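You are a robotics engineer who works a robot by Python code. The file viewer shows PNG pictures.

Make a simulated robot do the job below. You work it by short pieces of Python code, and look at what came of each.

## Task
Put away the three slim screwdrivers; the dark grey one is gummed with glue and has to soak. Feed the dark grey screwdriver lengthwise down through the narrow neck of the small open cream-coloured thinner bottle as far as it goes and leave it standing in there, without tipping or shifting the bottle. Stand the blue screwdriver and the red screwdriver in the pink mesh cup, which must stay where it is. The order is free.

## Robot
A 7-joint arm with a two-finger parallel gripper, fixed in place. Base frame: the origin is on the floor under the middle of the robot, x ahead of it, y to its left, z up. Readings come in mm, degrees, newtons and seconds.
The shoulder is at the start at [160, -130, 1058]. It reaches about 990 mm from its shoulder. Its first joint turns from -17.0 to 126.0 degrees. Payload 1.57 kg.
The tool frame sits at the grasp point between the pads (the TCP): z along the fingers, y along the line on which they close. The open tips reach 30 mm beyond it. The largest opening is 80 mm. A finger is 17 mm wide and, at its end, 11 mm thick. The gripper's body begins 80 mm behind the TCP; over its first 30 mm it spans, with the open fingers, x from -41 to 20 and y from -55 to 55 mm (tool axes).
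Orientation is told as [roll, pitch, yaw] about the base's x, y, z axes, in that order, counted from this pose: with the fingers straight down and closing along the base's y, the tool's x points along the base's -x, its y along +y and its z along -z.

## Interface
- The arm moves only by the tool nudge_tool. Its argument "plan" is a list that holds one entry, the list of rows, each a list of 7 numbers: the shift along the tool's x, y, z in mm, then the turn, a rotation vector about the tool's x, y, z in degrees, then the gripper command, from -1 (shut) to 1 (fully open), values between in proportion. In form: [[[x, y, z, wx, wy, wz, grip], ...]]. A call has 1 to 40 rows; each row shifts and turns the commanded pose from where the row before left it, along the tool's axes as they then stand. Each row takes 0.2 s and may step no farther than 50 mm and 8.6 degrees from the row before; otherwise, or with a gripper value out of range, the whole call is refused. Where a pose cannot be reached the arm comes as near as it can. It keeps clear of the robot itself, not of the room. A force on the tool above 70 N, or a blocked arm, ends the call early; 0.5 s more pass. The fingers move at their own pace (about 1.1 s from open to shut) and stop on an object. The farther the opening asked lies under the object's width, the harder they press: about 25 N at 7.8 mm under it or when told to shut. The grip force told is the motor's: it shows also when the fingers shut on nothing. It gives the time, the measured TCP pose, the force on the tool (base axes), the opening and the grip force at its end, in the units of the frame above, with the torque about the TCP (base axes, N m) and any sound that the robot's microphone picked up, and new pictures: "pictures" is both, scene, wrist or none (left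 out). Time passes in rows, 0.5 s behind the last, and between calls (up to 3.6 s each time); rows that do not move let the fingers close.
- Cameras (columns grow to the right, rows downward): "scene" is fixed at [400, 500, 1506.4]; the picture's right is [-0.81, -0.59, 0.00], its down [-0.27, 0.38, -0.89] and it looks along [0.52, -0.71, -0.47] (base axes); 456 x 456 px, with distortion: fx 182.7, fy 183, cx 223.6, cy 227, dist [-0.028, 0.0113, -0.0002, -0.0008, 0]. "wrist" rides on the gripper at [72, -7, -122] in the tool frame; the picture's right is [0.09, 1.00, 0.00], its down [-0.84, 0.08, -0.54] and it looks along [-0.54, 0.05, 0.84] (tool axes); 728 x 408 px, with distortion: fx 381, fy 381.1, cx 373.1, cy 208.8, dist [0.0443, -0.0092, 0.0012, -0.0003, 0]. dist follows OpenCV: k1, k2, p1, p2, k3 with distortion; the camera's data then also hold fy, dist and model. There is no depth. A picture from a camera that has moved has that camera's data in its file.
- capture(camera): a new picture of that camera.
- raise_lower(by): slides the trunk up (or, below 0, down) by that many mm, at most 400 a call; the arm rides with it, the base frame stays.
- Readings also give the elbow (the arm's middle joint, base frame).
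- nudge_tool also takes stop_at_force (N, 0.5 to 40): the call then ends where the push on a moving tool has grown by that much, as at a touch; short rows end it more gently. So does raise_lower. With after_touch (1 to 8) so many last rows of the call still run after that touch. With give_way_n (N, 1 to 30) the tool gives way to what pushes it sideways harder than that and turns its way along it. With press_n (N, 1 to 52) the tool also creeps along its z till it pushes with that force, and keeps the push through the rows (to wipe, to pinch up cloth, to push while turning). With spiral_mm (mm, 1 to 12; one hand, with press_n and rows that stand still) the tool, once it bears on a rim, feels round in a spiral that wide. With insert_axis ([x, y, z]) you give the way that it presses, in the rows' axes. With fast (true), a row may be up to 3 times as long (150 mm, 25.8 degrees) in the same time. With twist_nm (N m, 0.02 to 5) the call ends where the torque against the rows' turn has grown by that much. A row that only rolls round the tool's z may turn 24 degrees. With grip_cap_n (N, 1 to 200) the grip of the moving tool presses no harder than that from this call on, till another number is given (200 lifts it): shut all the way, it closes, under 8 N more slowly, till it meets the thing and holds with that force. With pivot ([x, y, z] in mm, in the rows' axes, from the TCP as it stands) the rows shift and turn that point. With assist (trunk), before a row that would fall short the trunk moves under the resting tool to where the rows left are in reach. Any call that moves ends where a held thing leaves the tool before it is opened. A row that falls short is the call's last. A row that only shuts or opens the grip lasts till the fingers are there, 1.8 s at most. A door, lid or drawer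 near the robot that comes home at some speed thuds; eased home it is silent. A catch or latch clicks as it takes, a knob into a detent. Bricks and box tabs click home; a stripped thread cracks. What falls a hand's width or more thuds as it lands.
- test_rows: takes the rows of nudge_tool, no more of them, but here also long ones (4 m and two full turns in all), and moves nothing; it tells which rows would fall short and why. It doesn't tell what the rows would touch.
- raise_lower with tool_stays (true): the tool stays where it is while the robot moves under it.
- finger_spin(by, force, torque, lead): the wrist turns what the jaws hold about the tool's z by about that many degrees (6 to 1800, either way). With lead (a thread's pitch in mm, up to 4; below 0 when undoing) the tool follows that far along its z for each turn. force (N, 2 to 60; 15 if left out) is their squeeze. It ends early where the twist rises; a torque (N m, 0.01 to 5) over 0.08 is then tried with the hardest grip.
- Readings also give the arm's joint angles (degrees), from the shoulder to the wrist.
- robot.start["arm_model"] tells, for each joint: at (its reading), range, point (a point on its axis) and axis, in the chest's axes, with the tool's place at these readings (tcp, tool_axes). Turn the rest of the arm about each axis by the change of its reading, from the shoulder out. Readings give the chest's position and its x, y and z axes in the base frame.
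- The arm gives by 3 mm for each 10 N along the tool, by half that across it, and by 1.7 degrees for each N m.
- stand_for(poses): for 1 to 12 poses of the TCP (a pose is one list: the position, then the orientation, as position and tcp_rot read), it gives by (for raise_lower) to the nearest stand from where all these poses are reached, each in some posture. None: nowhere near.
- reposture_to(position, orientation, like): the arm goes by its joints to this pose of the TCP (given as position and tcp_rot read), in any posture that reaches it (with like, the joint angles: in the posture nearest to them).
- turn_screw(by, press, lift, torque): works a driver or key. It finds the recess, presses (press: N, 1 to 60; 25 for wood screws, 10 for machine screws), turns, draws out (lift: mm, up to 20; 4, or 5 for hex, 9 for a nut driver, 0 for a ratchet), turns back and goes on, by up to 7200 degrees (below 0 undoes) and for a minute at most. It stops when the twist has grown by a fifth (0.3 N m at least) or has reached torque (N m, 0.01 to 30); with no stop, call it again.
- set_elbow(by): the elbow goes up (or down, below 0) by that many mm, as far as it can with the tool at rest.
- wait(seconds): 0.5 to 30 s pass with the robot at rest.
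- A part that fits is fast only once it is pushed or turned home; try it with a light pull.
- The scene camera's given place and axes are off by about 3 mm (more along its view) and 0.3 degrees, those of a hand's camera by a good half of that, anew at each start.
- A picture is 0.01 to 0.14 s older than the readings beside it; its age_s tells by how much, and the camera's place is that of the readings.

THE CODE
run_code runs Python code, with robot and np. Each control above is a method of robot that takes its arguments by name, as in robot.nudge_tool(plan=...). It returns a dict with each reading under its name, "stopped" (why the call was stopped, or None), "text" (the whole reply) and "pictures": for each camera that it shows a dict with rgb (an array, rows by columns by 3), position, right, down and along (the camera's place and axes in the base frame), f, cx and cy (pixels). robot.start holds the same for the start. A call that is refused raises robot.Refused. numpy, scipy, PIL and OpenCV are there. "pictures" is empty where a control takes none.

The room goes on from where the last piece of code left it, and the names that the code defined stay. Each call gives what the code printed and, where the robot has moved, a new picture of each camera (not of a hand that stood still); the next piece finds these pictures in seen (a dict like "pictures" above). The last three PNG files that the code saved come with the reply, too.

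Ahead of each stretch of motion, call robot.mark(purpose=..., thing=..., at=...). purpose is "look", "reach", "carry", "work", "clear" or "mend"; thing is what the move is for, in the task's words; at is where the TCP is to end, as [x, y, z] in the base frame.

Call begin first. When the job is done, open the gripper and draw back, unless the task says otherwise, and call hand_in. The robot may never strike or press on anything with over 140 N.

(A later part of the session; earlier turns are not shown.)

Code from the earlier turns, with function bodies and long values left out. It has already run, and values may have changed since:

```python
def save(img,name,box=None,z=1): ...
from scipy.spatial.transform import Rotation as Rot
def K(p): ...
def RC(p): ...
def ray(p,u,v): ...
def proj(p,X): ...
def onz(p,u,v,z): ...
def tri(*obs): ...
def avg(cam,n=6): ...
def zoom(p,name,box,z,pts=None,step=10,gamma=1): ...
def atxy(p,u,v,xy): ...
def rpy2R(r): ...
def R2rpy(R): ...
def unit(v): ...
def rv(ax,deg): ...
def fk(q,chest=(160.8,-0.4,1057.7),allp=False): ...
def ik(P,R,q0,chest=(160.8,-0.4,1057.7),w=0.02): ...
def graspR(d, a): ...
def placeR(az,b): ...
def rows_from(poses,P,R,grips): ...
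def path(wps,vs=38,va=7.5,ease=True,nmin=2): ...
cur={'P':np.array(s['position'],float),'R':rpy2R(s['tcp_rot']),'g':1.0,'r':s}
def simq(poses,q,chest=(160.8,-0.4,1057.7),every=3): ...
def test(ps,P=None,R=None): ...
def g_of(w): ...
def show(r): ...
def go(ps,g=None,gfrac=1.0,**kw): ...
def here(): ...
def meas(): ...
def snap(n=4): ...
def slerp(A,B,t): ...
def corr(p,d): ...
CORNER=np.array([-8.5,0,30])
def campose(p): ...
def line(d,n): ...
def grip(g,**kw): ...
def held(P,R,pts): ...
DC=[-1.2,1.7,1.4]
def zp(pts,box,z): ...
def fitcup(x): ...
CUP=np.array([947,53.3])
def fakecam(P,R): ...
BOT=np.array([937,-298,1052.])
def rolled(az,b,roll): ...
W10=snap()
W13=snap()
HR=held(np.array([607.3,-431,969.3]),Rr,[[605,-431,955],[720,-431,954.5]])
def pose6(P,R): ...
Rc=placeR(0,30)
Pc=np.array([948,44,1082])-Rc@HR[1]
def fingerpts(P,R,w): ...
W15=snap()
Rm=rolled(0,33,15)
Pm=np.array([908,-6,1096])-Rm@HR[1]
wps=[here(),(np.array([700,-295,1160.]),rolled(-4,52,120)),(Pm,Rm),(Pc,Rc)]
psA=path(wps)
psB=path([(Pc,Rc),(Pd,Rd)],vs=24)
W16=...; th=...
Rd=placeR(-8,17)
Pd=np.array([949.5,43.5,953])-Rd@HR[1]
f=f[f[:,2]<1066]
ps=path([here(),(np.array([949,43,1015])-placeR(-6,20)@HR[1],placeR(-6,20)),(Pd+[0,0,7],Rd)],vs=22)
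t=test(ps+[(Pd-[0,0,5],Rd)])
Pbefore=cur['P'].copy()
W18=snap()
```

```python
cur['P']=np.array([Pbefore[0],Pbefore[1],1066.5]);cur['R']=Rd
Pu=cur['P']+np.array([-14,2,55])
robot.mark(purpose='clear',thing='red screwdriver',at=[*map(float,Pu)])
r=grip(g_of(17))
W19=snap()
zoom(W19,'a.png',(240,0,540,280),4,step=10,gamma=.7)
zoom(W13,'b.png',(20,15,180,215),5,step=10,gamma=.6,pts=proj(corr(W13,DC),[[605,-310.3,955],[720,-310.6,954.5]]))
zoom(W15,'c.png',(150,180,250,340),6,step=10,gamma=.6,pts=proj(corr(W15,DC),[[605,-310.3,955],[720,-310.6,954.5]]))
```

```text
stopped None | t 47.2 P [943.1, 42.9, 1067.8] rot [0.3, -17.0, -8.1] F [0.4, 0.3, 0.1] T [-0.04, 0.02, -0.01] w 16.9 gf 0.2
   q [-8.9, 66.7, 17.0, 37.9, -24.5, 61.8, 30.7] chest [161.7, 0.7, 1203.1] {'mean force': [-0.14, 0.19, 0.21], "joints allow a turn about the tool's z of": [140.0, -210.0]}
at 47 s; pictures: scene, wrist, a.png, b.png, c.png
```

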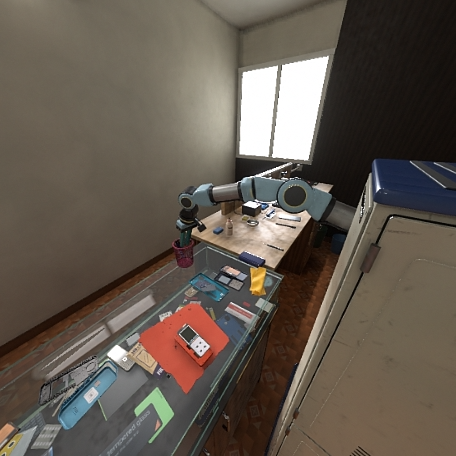

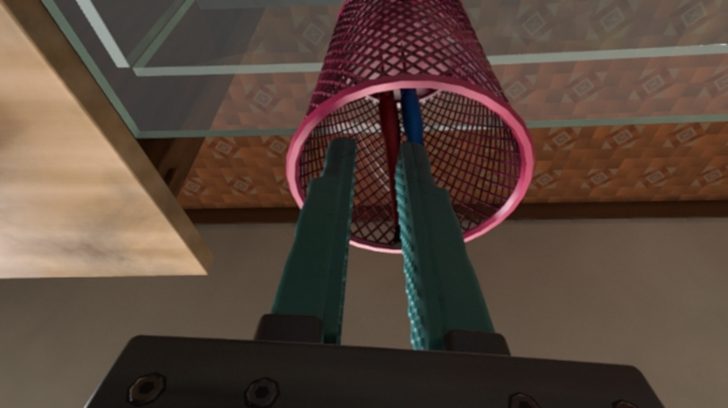

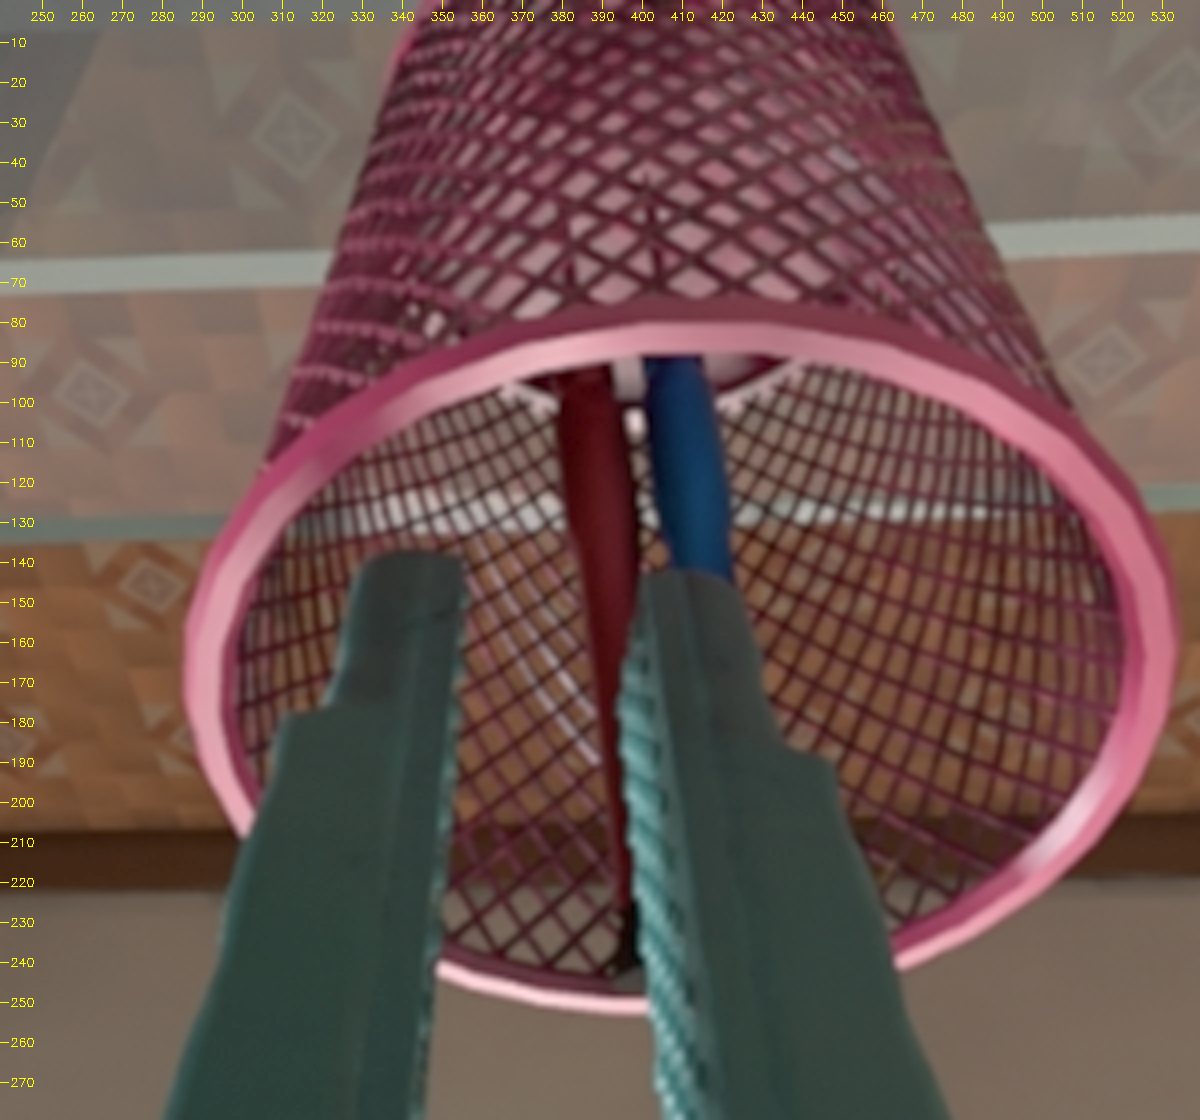

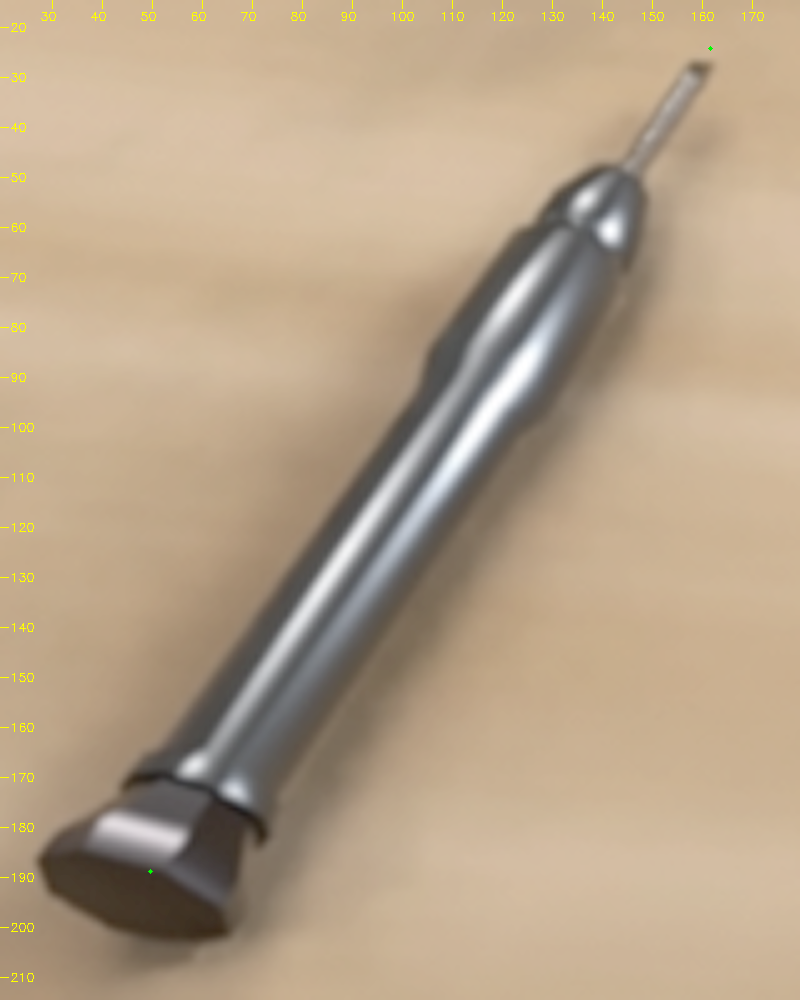

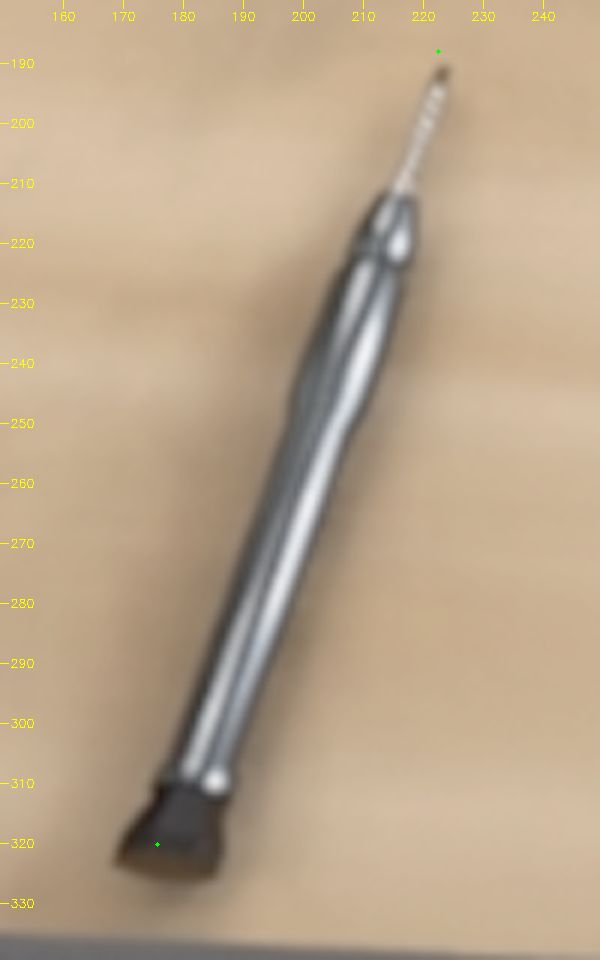

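```python
Rg=graspR([1,-0.004],68)
Pg=np.array([604.3+27,-310.3,950.3])-Rg@CORNER
Pg0=Pg+[0,0,32]
wps=[here(),(Pu,placeR(-8,20)),(np.array([820,-95,1140.]),rolled(-4,36,55)),(np.array([690,-240,1095.]),rolled(-3,53,128)),(Pg0,Rg)]
psA=path(wps)
print(len(psA),test(psA+[(Pg,Rg),(Pg-[0,0,3],Rg)]))
for i,(p,r_) in enumerate(psA):
    c=fakecam(p,r_);print(i,p.round(0),int(np.linalg.norm(p-225*r_[:,2]-[160.5,-130.7,1203])),proj(c,[BOT,BOT-[0,0,100]]).round(0).tolist(),c['position'].round(0))
simq(psA+[(Pg,Rg)],np.array(cur['r']['joint angles']),chest=(160.8,-.4,1203))
```

```text
28 every row is in reach
0 [ 942.   45. 1078.] 743 [[-402.0, 153.0], [-200.0, 37.0]] [ 837.   53. 1173.]
1 [ 937.   46. 1105.] 738 [[-330.0, 118.0], [-156.0, 17.0]] [ 830.   54. 1197.]
2 [ 916.   39. 1128.] 707 [[-205.0, 142.0], [-86.0, 41.0]] [ 804.   51. 1213.]
3 [ 897.   18. 1133.] 673 [[-87.0, 200.0], [-14.0, 96.0]] [ 782.   37. 1213.]
4 [ 881.   -4. 1136.] 645 [[7.0, 239.0], [49.0, 136.0]] [ 765.   23. 1212.]
5 [ 867.  -26. 1137.] 620 [[84.0, 263.0], [103.0, 164.0]] [ 751.    9. 1211.]
6 [ 854.  -47. 1139.] 597 [[149.0, 277.0], [151.0, 183.0]] [ 739.   -4. 1211.]
7 [ 841.  -66. 1139.] 576 [[205.0, 283.0], [193.0, 194.0]] [ 729.  -16. 1210.]
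8 [ 829.  -84. 1140.] 556 [[253.0, 283.0], [229.0, 200.0]] [ 720.  -26. 1211.]
9 [ 817.  -98. 1140.] 538 [[294.0, 279.0], [260.0, 202.0]] [ 713.  -34. 1211.]
10 [ 806. -112. 1139.] 520 [[332.0, 270.0], [289.0, 200.0]] [ 705.  -43. 1212.]
11 [ 794. -126. 1138.] 501 [[366.0, 258.0], [315.0, 194.0]] [ 698.  -52. 1212.]
12 [ 781. -141. 1135.] 482 [[399.0, 241.0], [339.0, 185.0]] [ 690.  -64. 1212.]
13 [ 768. -156. 1132.] 464 [[428.0, 220.0], [361.0, 173.0]] [ 682.  -77. 1211.]
14 [ 755. -171. 1127.] 445 [[455.0, 195.0], [380.0, 158.0]] [ 673.  -91. 1210.]
15 [ 741. -187. 1121.] 426 [[478.0, 165.0], [396.0, 141.0]] [ 663. -107. 1209.]
16 [ 728. -202. 1115.] 409 [[497.0, 132.0], [409.0, 122.0]] [ 653. -124. 1207.]
17 [ 714. -216. 1108.] 392 [[511.0, 96.0], [419.0, 102.0]] [ 641. -142. 1204.]
18 [ 700. -230. 1101.] 376 [[520.0, 58.0], [425.0, 82.0]] [ 629. -160. 1202.]
19 [ 687. -242. 1093.] 362 [[521.0, 20.0], [427.0, 63.0]] [ 617. -179. 1199.]
20 [ 675. -254. 1084.] 349 [[518.0, -18.0], [427.0, 45.0]] [ 604. -198. 1194.]
21 [ 663. -265. 1074.] 339 [[510.0, -56.0], [425.0, 27.0]] [ 590. -217. 1186.]
22 [ 651. -275. 1061.] 330 [[496.0, -94.0], [420.0, 9.0]] [ 577. -236. 1175.]
23 [ 639. -285. 1047.] 324 [[475.0, -130.0], [412.0, -9.0]] [ 563. -254. 1162.]
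24 [ 628. -294. 1032.] 320 [[447.0, -162.0], [400.0, -25.0]] [ 548. -272. 1147.]
25 [ 617. -303. 1016.] 319 [[412.0, -189.0], [384.0, -39.0]] [ 534. -289. 1130.]
26 [ 609. -308. 1005.] 319 [[386.0, -202.0], [372.0, -47.0]] [ 524. -299. 1118.]
27 [ 607. -310. 1001.] 319 [[376.0, -206.0], [367.0, -50.0]] [ 521. -303. 1114.]
0 [ 942.   45. 1078.] [ -9.  66.  17.  38. -25.  62.  31.] 0.0 elbow [ 536.  -57. 1334.]
3 [ 897.   18. 1133.] [ -7.  47.  12.  68. -25.  44.  46.] 0.0 elbow [ 479.  -82. 1449.]
6 [ 854.  -47. 1139.] [ -6.  36.   5.  89. -21.  26.  65.] 0.0 elbow [ 429. -100. 1505.]
9 [ 817.  -98. 1140.] [ -8.  30.  -4. 102. -16.  12.  80.] 0.0 elbow [ 394. -102. 1533.]
12 [ 781. -141. 1135.] [ -8.  26. -10. 114.  -7.  -1.  91.] 0.0 elbow [ 370. -107. 1549.]
15 [ 741. -187. 1121.] [  4.  24.  -2. 124.  -3. -14. 103.] 0.0 elbow [ 356. -145. 1557.]
18 [ 700. -230. 1101.] [ 21.  24.   9. 133. -11. -29. 123.] 0.0 elbow [ 351. -197. 1554.]
21 [ 663. -265. 1074.] [ 36.  30.  15. 139. -21. -44. 142.] 0.0 elbow [ 355. -259. 1534.]
24 [ 628. -294. 1032.] [ 48.  41.  17. 143. -29. -60. 155.] 0.0 elbow [ 366. -340. 1483.]
27 [ 607. -310. 1001.] [ 54.  50.  18. 143. -34. -68. 161.] 0.0 elbow [ 364. -394. 1433.]
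28 [ 607. -310.  969.] [ 54.  56.  17. 141. -34. -71. 158.] 0.0 elbow [ 380. -410. 1398.]
at 47 s; pictures: scene, wrist
```

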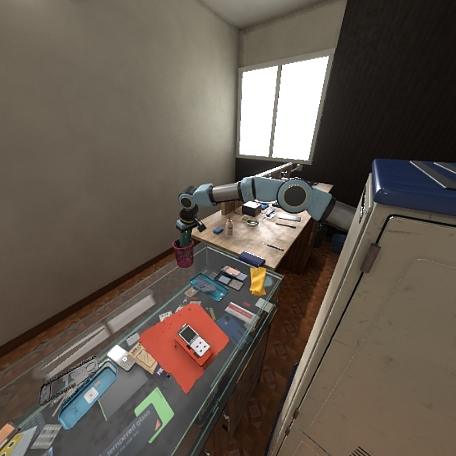

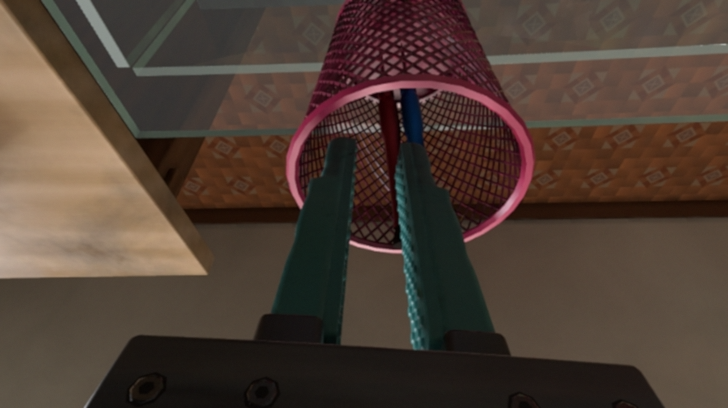

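```python
r=go(path([here(),(Pu,placeR(-8,20))]))
W20=snap();W20['C']=here()
wps=[here(),(np.array([820,-95,1140.]),rolled(-4,36,55)),(np.array([690,-240,1095.]),rolled(-3,53,128)),(Pg0,Rg)]
psA=path(wps)
t=test(psA+[(Pg,Rg),(Pg-[0,0,3],Rg)]);print(t)
if 'every row' in t:
    robot.mark(purpose='reach',thing='dark grey screwdriver',at=[*map(float,Pg)])
    r=go(psA,g_of(26))
    W21=snap();W21['C']=here();S21=avg('scene',4)
    zoom(W21,'a.png',(300,60,460,280),5,step=10,gamma=.6,pts=proj(corr(W21,DC),[[604.3,-310.3,955],[719,-310.7,954.5]]))
    zoom(S21,'b.png',(160,150,390,290),5)
zoom(W20,'c.png',(270,0,530,200),4,gamma=.7)
```

```text
stopped None | t 48.6 P [929.8, 44.0, 1122.9] rot [0.1, -19.8, -7.9] F [-1.0, 0.1, -0.1] T [-0.03, -0.02, -0.02] w 16.9 gf 0.1
   q [-7.5, 59.1, 20.1, 45.9, -28.7, 60.4, 34.2] chest [161.7, 0.7, 1203.1] {"joints allow a turn about the tool's z of": [140.0, -210.0]}
   err [-0.8 -2.2  1.4] [0.12 0.19 0.13]
every row is in reach
stopped None | t 55.0 P [606.9, -310.9, 1003.0] rot [-0.1, 68.2, 179.7] F [0.7, -0.6, -0.5] T [0.0, -0.03, -0.03] w 25.9 gf 0.0
   q [57.1, 50.3, 21.0, 143.0, -33.3, -67.2, 158.9] chest [161.5, 0.5, 1201.6] {"joints allow a turn about the tool's z of": [120.0, -360.0]}
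   err [ 0.2 -0.7  1.6] [ 0.04 -0.2   0.02]
at 55 s; pictures: scene, wrist, a.png, b.png, c.png
```

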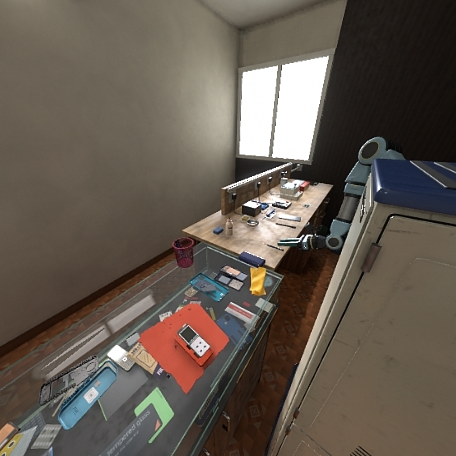

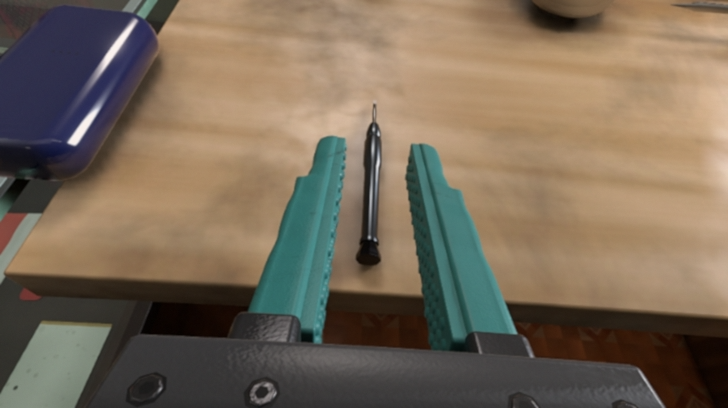

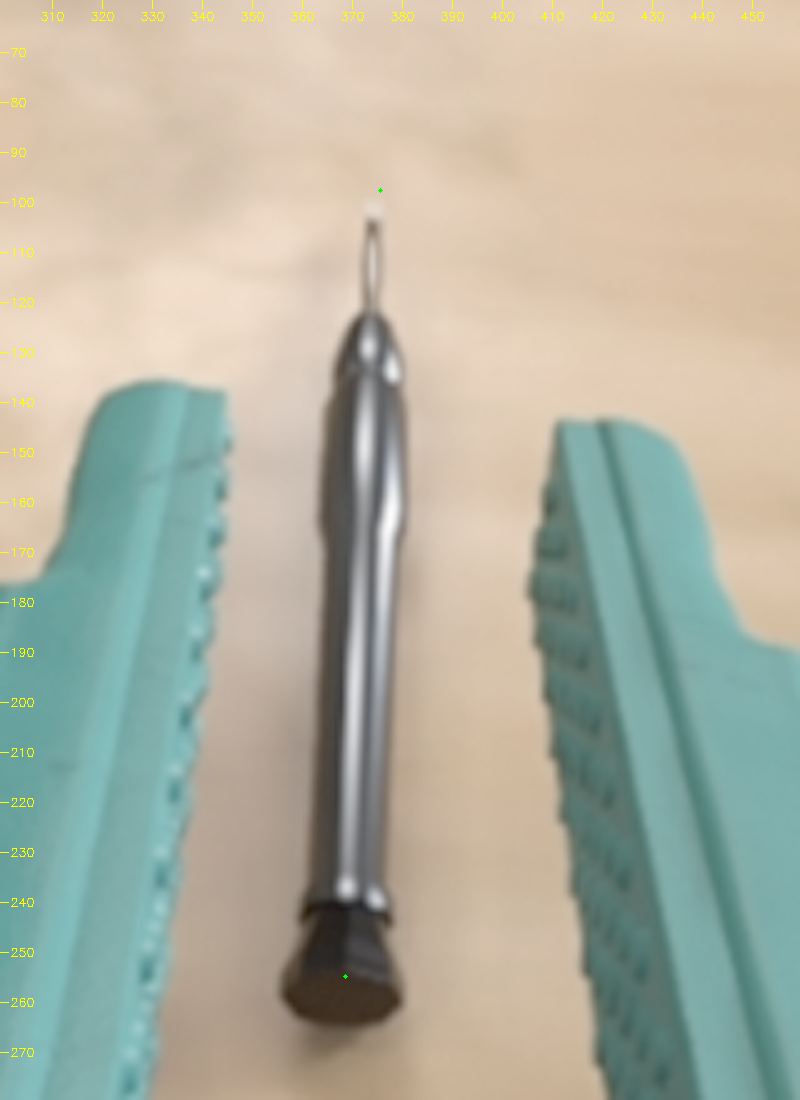

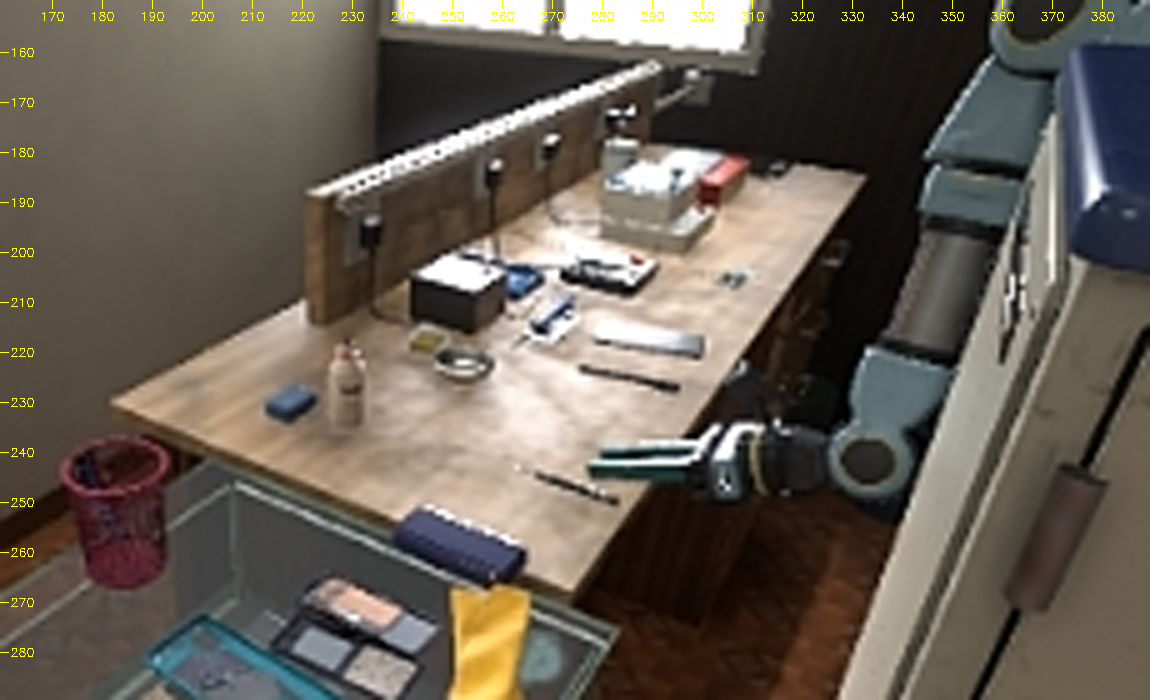

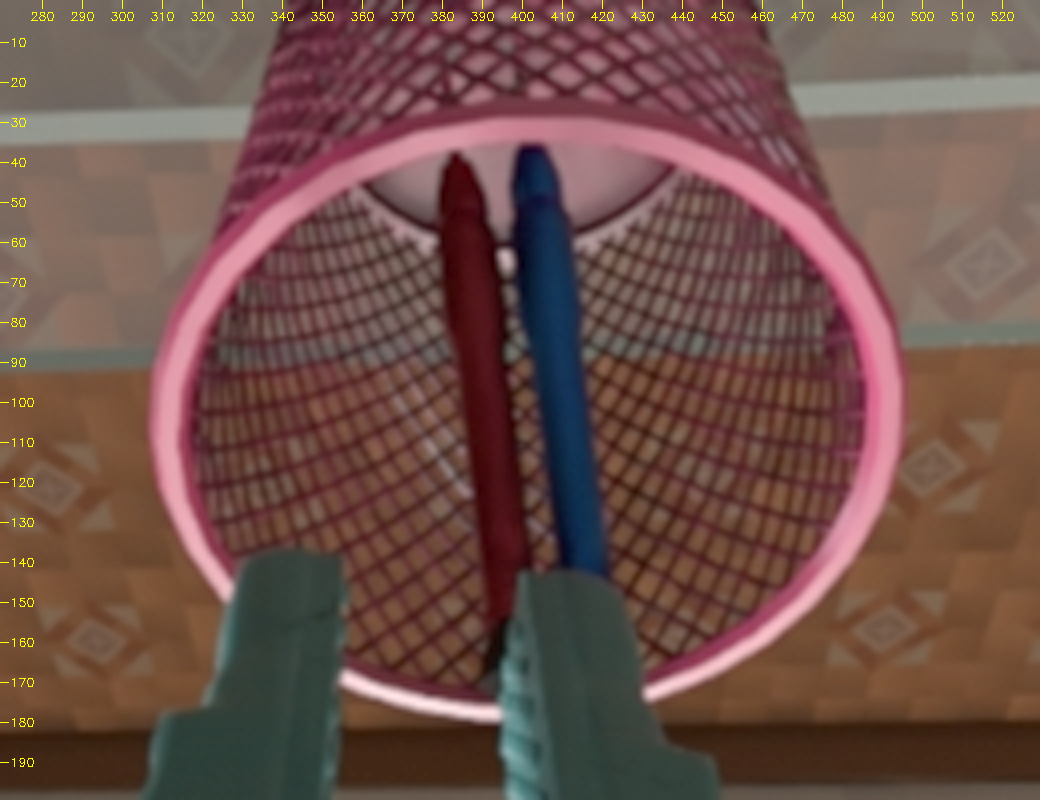

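```python
B=corr(fakecam(cur['P']+[0,0,1.5],cur['R']),DC)
c_=onz(B,367.8,258.7,955);t_=onz(B,374.3,99.5,954.7);print(c_,t_)
Bf=corr(fakecam(Pg-[0,0,.2],Rg),DC)
c2=onz(Bf,375,218.5,955);t2=onz(Bf,381,49.5,954.7);print('as red was held',c2,t2)
yaw=np.degrees(np.arctan2(*(t_-c_)[1::-1])-np.arctan2(*(t2-c2)[1::-1]));print(yaw)
Rz=rv([0,0,1],yaw)
Rg2=Rz@Rg; Pg2=c_+Rz@(Pg-c2)+[-1,0,0];print(Pg,Pg2)
ps=path([here(),(Pg2+[0,0,1.5],Rg2)],vs=6)+[(Pg2+[0,0,z],Rg2) for z in (.7,0,-.7,-1.4,-2.1)]
robot.mark(purpose='reach',thing='dark grey screwdriver',at=[*map(float,Pg2)])
r=go(ps,g_of(22),gfrac=.2,stop_at_force=2.0)
print('corner',meas()[0]+meas()[1]@CORNER)
W22=snap();W22['C']=here();P,R=campose(W22);print(P+R@CORNER)
zoom(W22,'a.png',(300,20,460,240),5,step=10,gamma=.7,pts=[(375,218.5),(381,49.5)])
```

```text
[ 602.97 -310.48  955.  ] [ 716.58 -310.33  954.7 ]
as red was held [ 603.13 -310.8   955.  ] [ 718.03 -311.11  954.7 ]
0.22610548318817705
[ 606.67 -310.2   969.42] [ 605.5  -309.86  969.42]
stopped None | t 58.0 P [604.4, -309.8, 968.4] rot [0.0, 68.2, 179.7] F [-0.4, -0.8, 1.0] T [-0.01, -0.03, -0.04] w 22.8 gf 0.6
   q [58.3, 57.4, 21.2, 140.8, -34.1, -69.3, 154.3] chest [159.8, -0.4, 1202.6] {"joints allow a turn about the tool's z of": [110.0, -360.0]}
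   err [-1.1  0.1  1.1] [-0.  -0.2 -0.3]
corner [ 629.1  -309.93  949.37]
[ 629.3  -310.08  949.61]
at 58 s; pictures: scene, wrist, a.png
```

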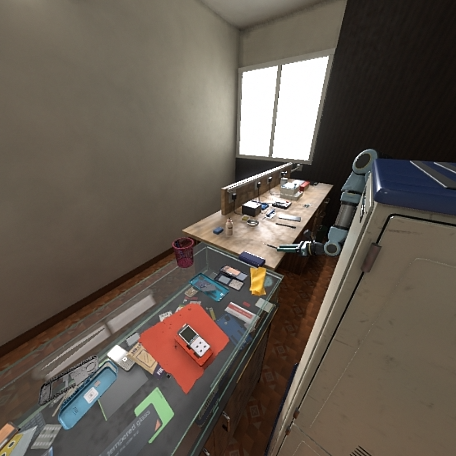

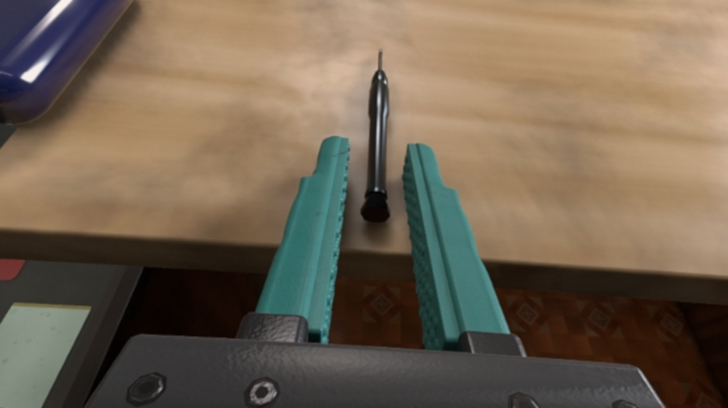

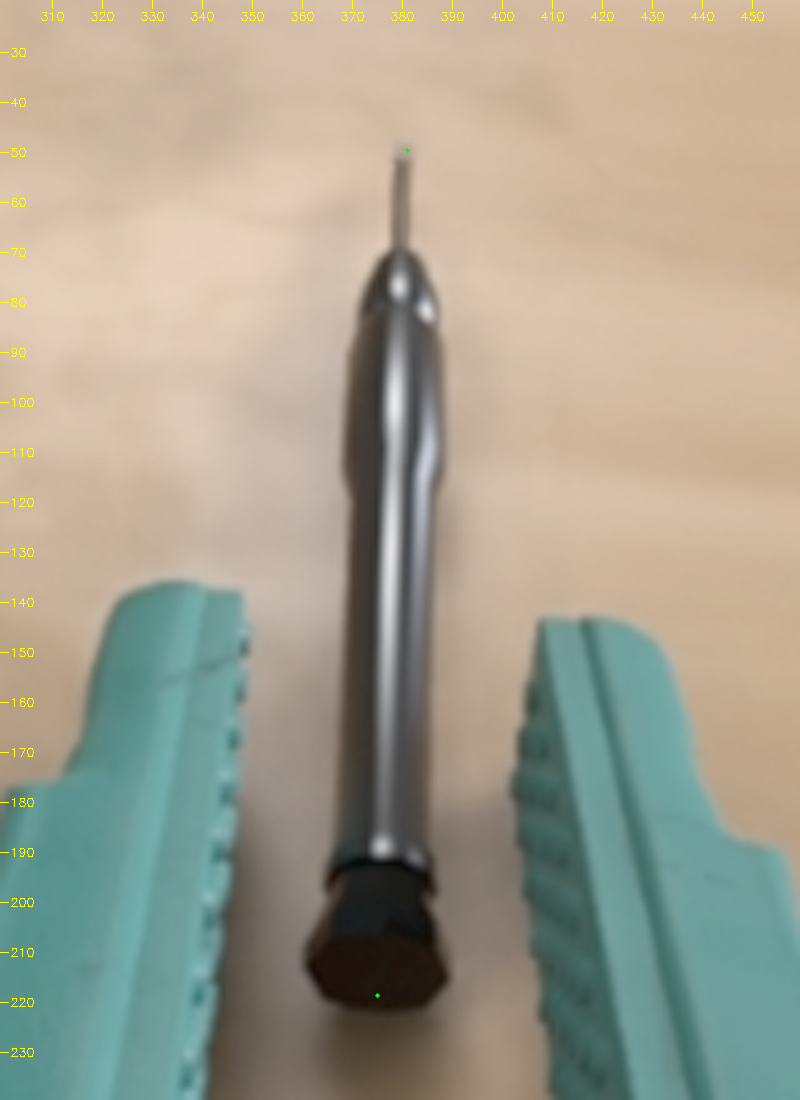

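```python
r=go(line([0,0,0.4],1),g_of(18))
r=grip(-1)
W23=snap(8);W23['C']=here()
zoom(W23,'a.png',(300,20,460,240),5,step=10,gamma=.7)
B=corr(fakecam(*meas()),DC);zc=(meas()[0]+meas()[1]@CORNER)[2]
HG=held(*meas(),[onz(B,375,213.7,zc+4.8),onz(B,380.5,48.3,zc+4.3)]);print(HG,np.linalg.norm(HG[1]-HG[0]))
B=corr(W15,DC);print(onz(B,254,48,950),onz(corr(W10,DC),202,156,950))
for z in (1045,1050,1055,1060): print(onz(corr(W10,DC),240.1,240.3,z))
```

```text
stopped None | t 58.5 P [604.8, -310.3, 968.6] rot [-0.1, 68.2, -179.9] F [-0.1, 0.7, 0.7] T [0.02, 0.03, 0.0] w 18.0 gf 0.0
   q [58.5, 57.2, 21.1, 140.6, -34.9, -68.8, 154.6] chest [159.8, -0.4, 1202.5] {"joints allow a turn about the tool's z of": [110.0, -360.0]}
   err [-0.7 -0.4  0.9] [ 0.04 -0.2   0.2 ]
stopped None | t 59.1 P [604.7, -309.7, 968.9] rot [-0.1, 68.1, -180.0] F [-0.8, 0.5, 0.0] T [0.02, 0.02, 0.01] w 9.1 gf 24.6
   q [58.4, 57.2, 21.2, 140.7, -34.8, -68.8, 154.6] chest [159.8, -0.4, 1202.6] {'mean force': [0.28, 0.09, -0.21], "joints allow a turn about the tool's z of": [110.0, -360.0]}
[[-13.69   0.55   4.22]
 [ 28.52   0.18 110.57]] 114.41642532856982
[ 932.87 -291.18  950.  ] [ 934.68 -294.66  950.  ]
[ 946.71 -305.46 1045.  ]
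[ 939.55 -298.53 1050.  ]
[ 932.39 -291.6  1055.  ]
[ 925.23 -284.67 1060.  ]
at 59 s; pictures: scene, wrist, a.png
```

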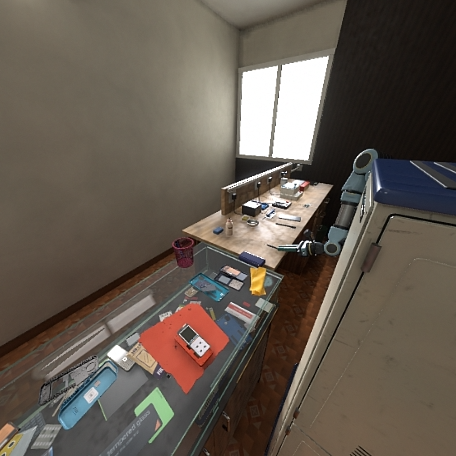

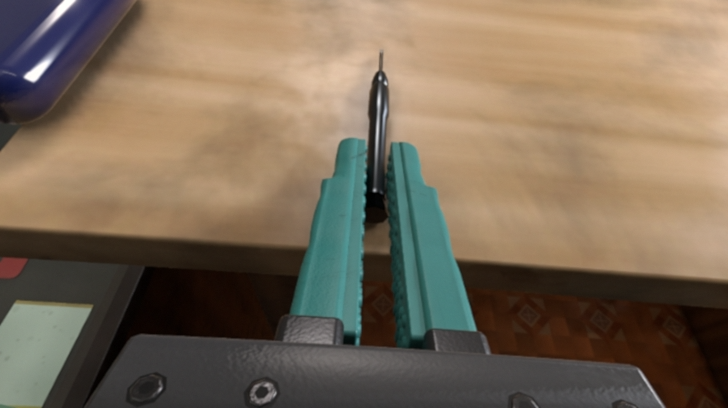

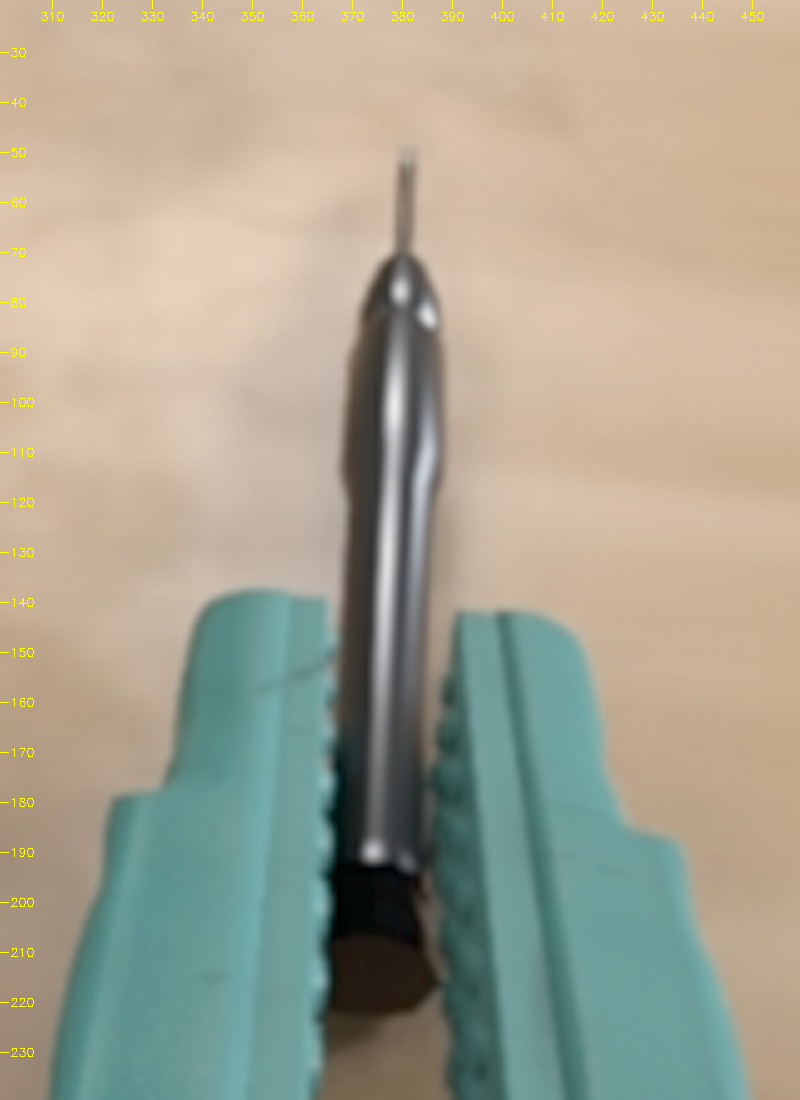

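```python
HG=held(*meas(),[onz(corr(fakecam(*meas()),DC),373.3,214.7,zc+4.5),onz(corr(fakecam(*meas()),DC),381,49,zc+4.1)]);print(HG,np.linalg.norm(HG[1]-HG[0]))
dG=unit(HG[1]-HG[0]);print(np.degrees(np.arctan2(dG[0],dG[2])),np.degrees(np.arcsin(dG[1])))
BOT=np.array([932.5,-291.5,1055.])
def upright(az):
    R=placeR(az,22); v=R@dG; ax=np.cross(v,[0,0,-1.]); return Rot.from_rotvec(ax).as_matrix()@R
Rh=upright(-12);Ph=BOT+[0,0,16]-Rh@HG[1]
Rm=rolled(-10,33,55);Pm=np.array([880,-290,1085])-Rm@HG[1]
wps=[here(),(cur['P']+[4,0,40],cur['R']),(np.array([715,-305,1110.]),rolled(-5,51,125)),(Pm,Rm),(Ph,Rh)]
psA=path(wps)
print(len(psA),test(psA+[(Ph-[0,0,z],Rh) for z in (25,50,75,100)]))
for i,(p,r_) in enumerate(psA):
    c=fakecam(p,r_);print(i,p.round(0),(p+r_@HG[1]).round(0),int(np.linalg.norm(p-225*r_[:,2]-[160.5,-130.7,1203])),proj(c,[BOT,BOT-[0,0,100]]).round(0).tolist(),c['position'].round(0))
```

```text
[[-14.09  -0.09   4.02]
 [ 28.22   0.49 110.35]] 114.44114615343175
21.699894130432824 0.292246434535974
28 every row is in reach
0 [ 606. -310.  980.] [ 719. -310.  964.] 328 [[372.0, -261.0], [363.0, -80.0]] [ 520. -303. 1092.]
1 [ 609. -310. 1006.] [ 722. -310.  991.] 320 [[369.0, -202.0], [361.0, -45.0]] [ 523. -303. 1118.]
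2 [ 623. -309. 1039.] [ 736. -308. 1021.] 321 [[381.0, -149.0], [363.0, -13.0]] [ 540. -297. 1153.]
3 [ 639. -308. 1058.] [ 751. -304. 1034.] 331 [[399.0, -128.0], [367.0, -1.0]] [ 560. -287. 1173.]
4 [ 654. -307. 1070.] [ 764. -300. 1041.] 344 [[415.0, -115.0], [369.0, 4.0]] [ 578. -277. 1186.]
5 [ 668. -307. 1079.] [ 776. -297. 1045.] 358 [[430.0, -102.0], [370.0, 7.0]] [ 595. -268. 1195.]
6 [ 681. -306. 1088.] [ 787. -294. 1048.] 372 [[443.0, -88.0], [371.0, 9.0]] [ 611. -259. 1202.]
7 [ 693. -305. 1095.] [ 797. -293. 1050.] 386 [[453.0, -74.0], [371.0, 10.0]] [ 625. -250. 1207.]
8 [ 705. -305. 1103.] [ 806. -291. 1052.] 401 [[461.0, -59.0], [371.0, 9.0]] [ 638. -242. 1211.]
9 [ 716. -305. 1111.] [ 813. -291. 1054.] 416 [[466.0, -44.0], [370.0, 8.0]] [ 649. -235. 1215.]
10 [ 727. -305. 1119.] [ 820. -290. 1057.] 431 [[468.0, -28.0], [369.0, 7.0]] [ 660. -230. 1219.]
11 [ 738. -305. 1129.] [ 828. -290. 1061.] 448 [[466.0, -13.0], [367.0, 6.0]] [ 670. -225. 1224.]
12 [ 749. -305. 1139.] [ 835. -290. 1066.] 466 [[462.0, 2.0], [364.0, 4.0]] [ 679. -222. 1230.]
13 [ 761. -305. 1150.] [ 842. -290. 1071.] 485 [[455.0, 15.0], [361.0, 2.0]] [ 689. -220. 1237.]
14 [ 774. -305. 1160.] [ 849. -290. 1076.] 505 [[447.0, 26.0], [359.0, -0.0]] [ 698. -219. 1244.]
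15 [ 786. -305. 1169.] [ 856. -289. 1081.] 526 [[438.0, 35.0], [357.0, -3.0]] [ 707. -220. 1251.]
16 [ 799. -305. 1177.] [ 863. -289. 1085.] 547 [[430.0, 42.0], [356.0, -6.0]] [ 715. -222. 1256.]
17 [ 812. -305. 1183.] [ 870. -289. 1086.] 567 [[422.0, 48.0], [356.0, -8.0]] [ 724. -226. 1261.]
18 [ 825. -305. 1186.] [ 877. -290. 1086.] 587 [[416.0, 53.0], [357.0, -10.0]] [ 732. -230. 1263.]
19 [ 837. -305. 1186.] [ 884. -290. 1083.] 605 [[411.0, 58.0], [359.0, -12.0]] [ 740. -236. 1263.]
20 [ 849. -304. 1186.] [ 891. -290. 1081.] 622 [[405.0, 62.0], [361.0, -13.0]] [ 748. -241. 1263.]
21 [ 861. -302. 1186.] [ 898. -290. 1079.] 639 [[398.0, 64.0], [362.0, -15.0]] [ 756. -247. 1263.]
22 [ 873. -300. 1186.] [ 904. -290. 1077.] 655 [[392.0, 63.0], [364.0, -18.0]] [ 765. -252. 1264.]
23 [ 885. -297. 1186.] [ 911. -290. 1075.] 671 [[386.0, 60.0], [366.0, -22.0]] [ 775. -257. 1265.]
24 [ 896. -294. 1185.] [ 918. -290. 1074.] 687 [[381.0, 54.0], [370.0, -27.0]] [ 785. -263. 1267.]
25 [ 908. -291. 1185.] [ 926. -291. 1072.] 702 [[379.0, 46.0], [376.0, -33.0]] [ 796. -268. 1269.]
26 [ 915. -289. 1184.] [ 931. -291. 1071.] 712 [[379.0, 40.0], [381.0, -37.0]] [ 804. -270. 1270.]
27 [ 918. -288. 1184.] [ 932. -291. 1071.] 716 [[380.0, 37.0], [384.0, -39.0]] [ 807. -272. 1271.]
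at 59 s; pictures: scene, wrist
```

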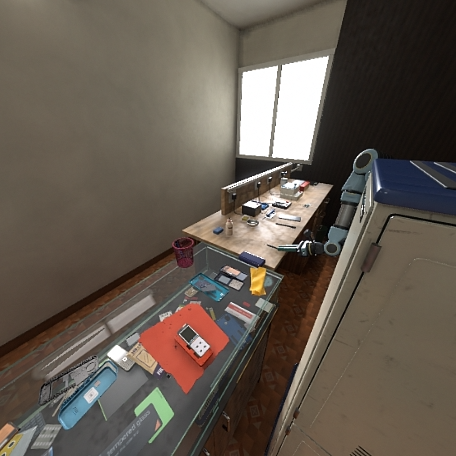

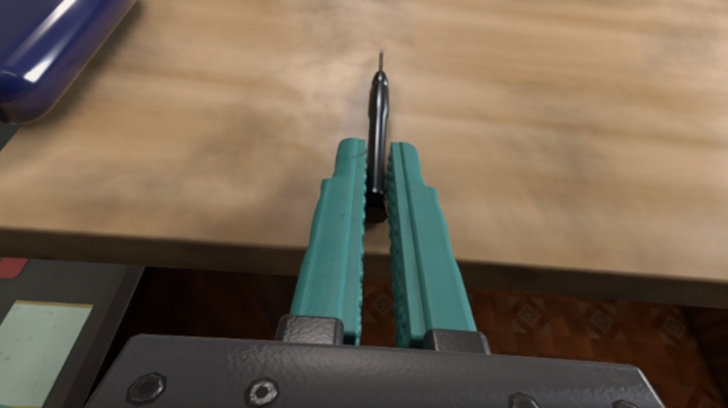

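```python
robot.mark(purpose='carry',thing='dark grey screwdriver',at=[*map(float,Ph)])
ps=path(wps[:4]);t=test(ps);print(t)
if 'every row' in t:
    r=go(ps)
    W24=snap(8);W24['C']=here()
    zoom(W24,'a.png',(330,0,460,110),9,step=10,gamma=.8,pts=proj(corr(W24,DC),[BOT]))
```

```text
every row is in reach
stopped None | t 63.5 P [831.1, -307.5, 1187.5] rot [28.1, -18.1, -69.7] F [-0.4, 0.5, -0.1] T [0.01, 0.01, 0.02] w 9.1 gf 25.4
   q [45.1, 38.5, 44.8, 89.5, -45.5, 33.4, 82.8] chest [160.0, -0.3, 1202.7] {"joints allow a turn about the tool's z of": [160.0, -270.0]}
   err [ 1.3 -2.6  1.4] [ 0.13 -0.04 -0.1 ]
at 64 s; pictures: scene, wrist, a.png
```

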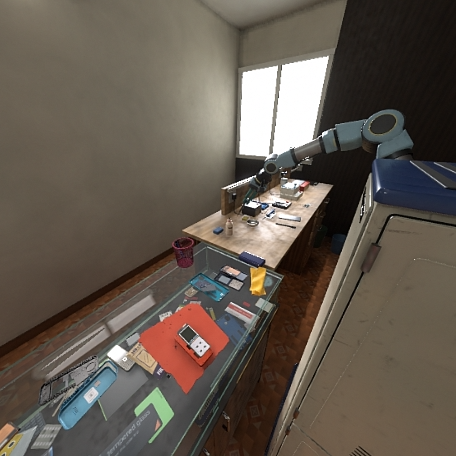

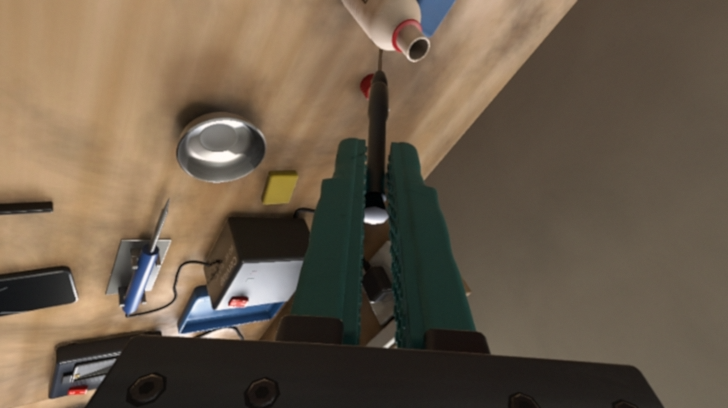

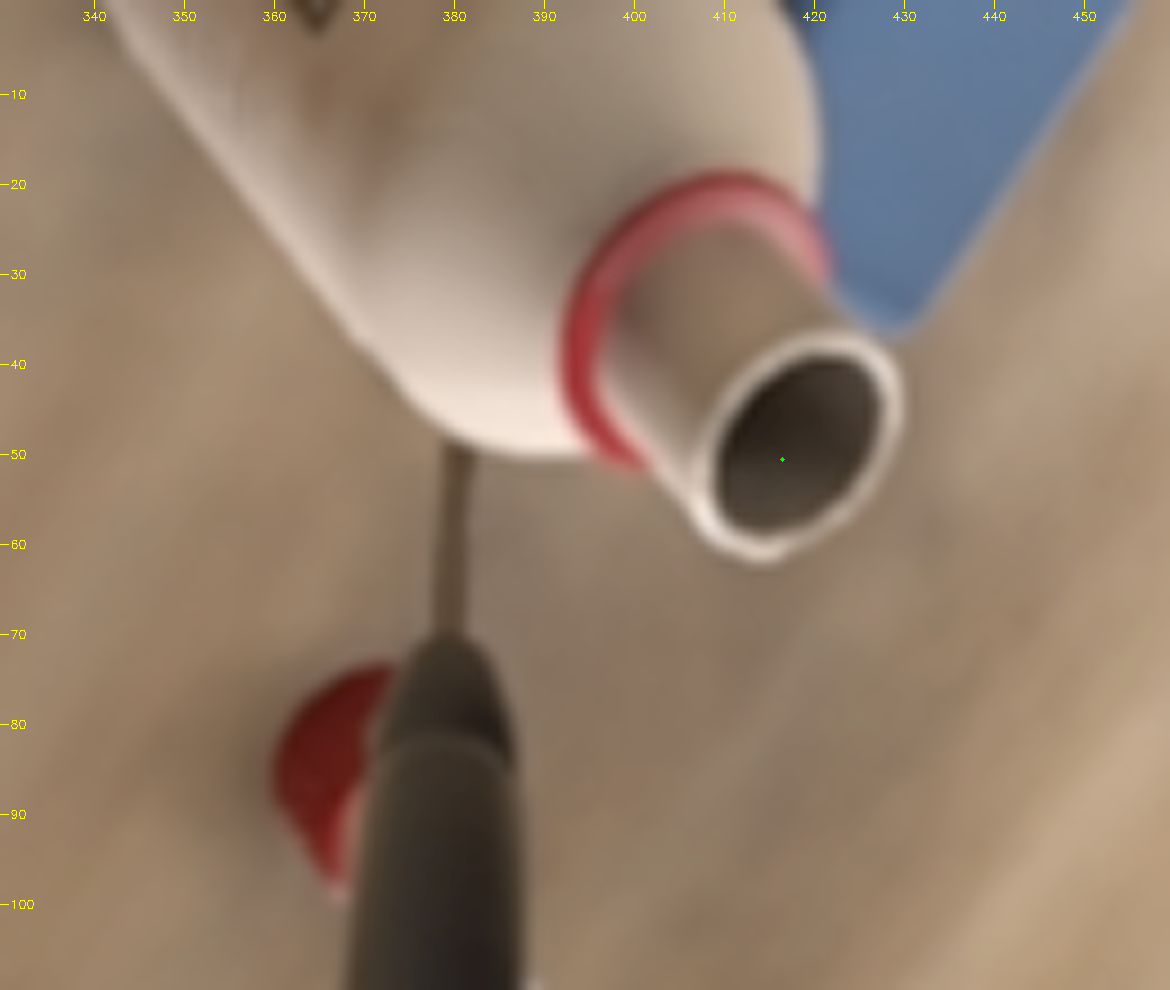

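```python
def bestcam(w):
    a=corr(w,DC);b=corr(fakecam(w['P'],w['R']),DC)
    q=dict(a);q['position']=(a['position']+b['position'])/2
    C=Rot.from_matrix([RC(a),RC(b)]).mean().as_matrix();q['right'],q['down'],q['along']=C.T;return q
print(campose(W24)[0],W24['P'],W24['C'][0])
X,e=tri((bestcam(W10),240.1,240.3),(bestcam(W24),418.2,48.9));print(X,e)
Xc=onz(corr(fakecam(*W24['C']),DC),418.2,48.9,1054);print(Xc,onz(bestcam(W24),418.2,48.9,1055))
Ph=np.array([931.3,-290.5,1070])-Rh@HG[1]
r=go(path([here(),(Ph,Rh)],vs=25))
W25=snap(8);W25['C']=here();print(campose(W25)[0],W25['P'],W25['C'][0])
zoom(W25,'a.png',(340,0,430,100),10,step=5,gamma=.8,pts=proj(bestcam(W25),[BOT]))
```

```text
[ 829.18 -305.65 1187.62] [ 831.1 -307.5 1187.5] [ 829.78 -304.91 1186.14]
[ 931.58 -290.6  1056.71] [0.7, 0.7]
[ 933.4  -289.24 1054.  ] [ 934.15 -290.93 1055.  ]
stopped None | t 66.0 P [915.5, -287.3, 1185.1] rot [-0.1, -22.0, -12.1] F [0.3, 0.4, 0.1] T [-0.01, -0.01, -0.01] w 9.1 gf 25.1
   q [32.7, 57.7, 53.5, 54.0, -51.4, 64.2, 22.6] chest [160.1, -0.2, 1202.1] {"joints allow a turn about the tool's z of": [160.0, -200.0]}
   err [-1.6  0.1  2.1] [ 0.13 -0.34 -0.14]
[ 915.23 -287.5  1184.75] [ 915.5 -287.3 1185.1] [ 917.05 -287.39 1182.97]
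at 66 s; pictures: scene, wrist, a.png
```

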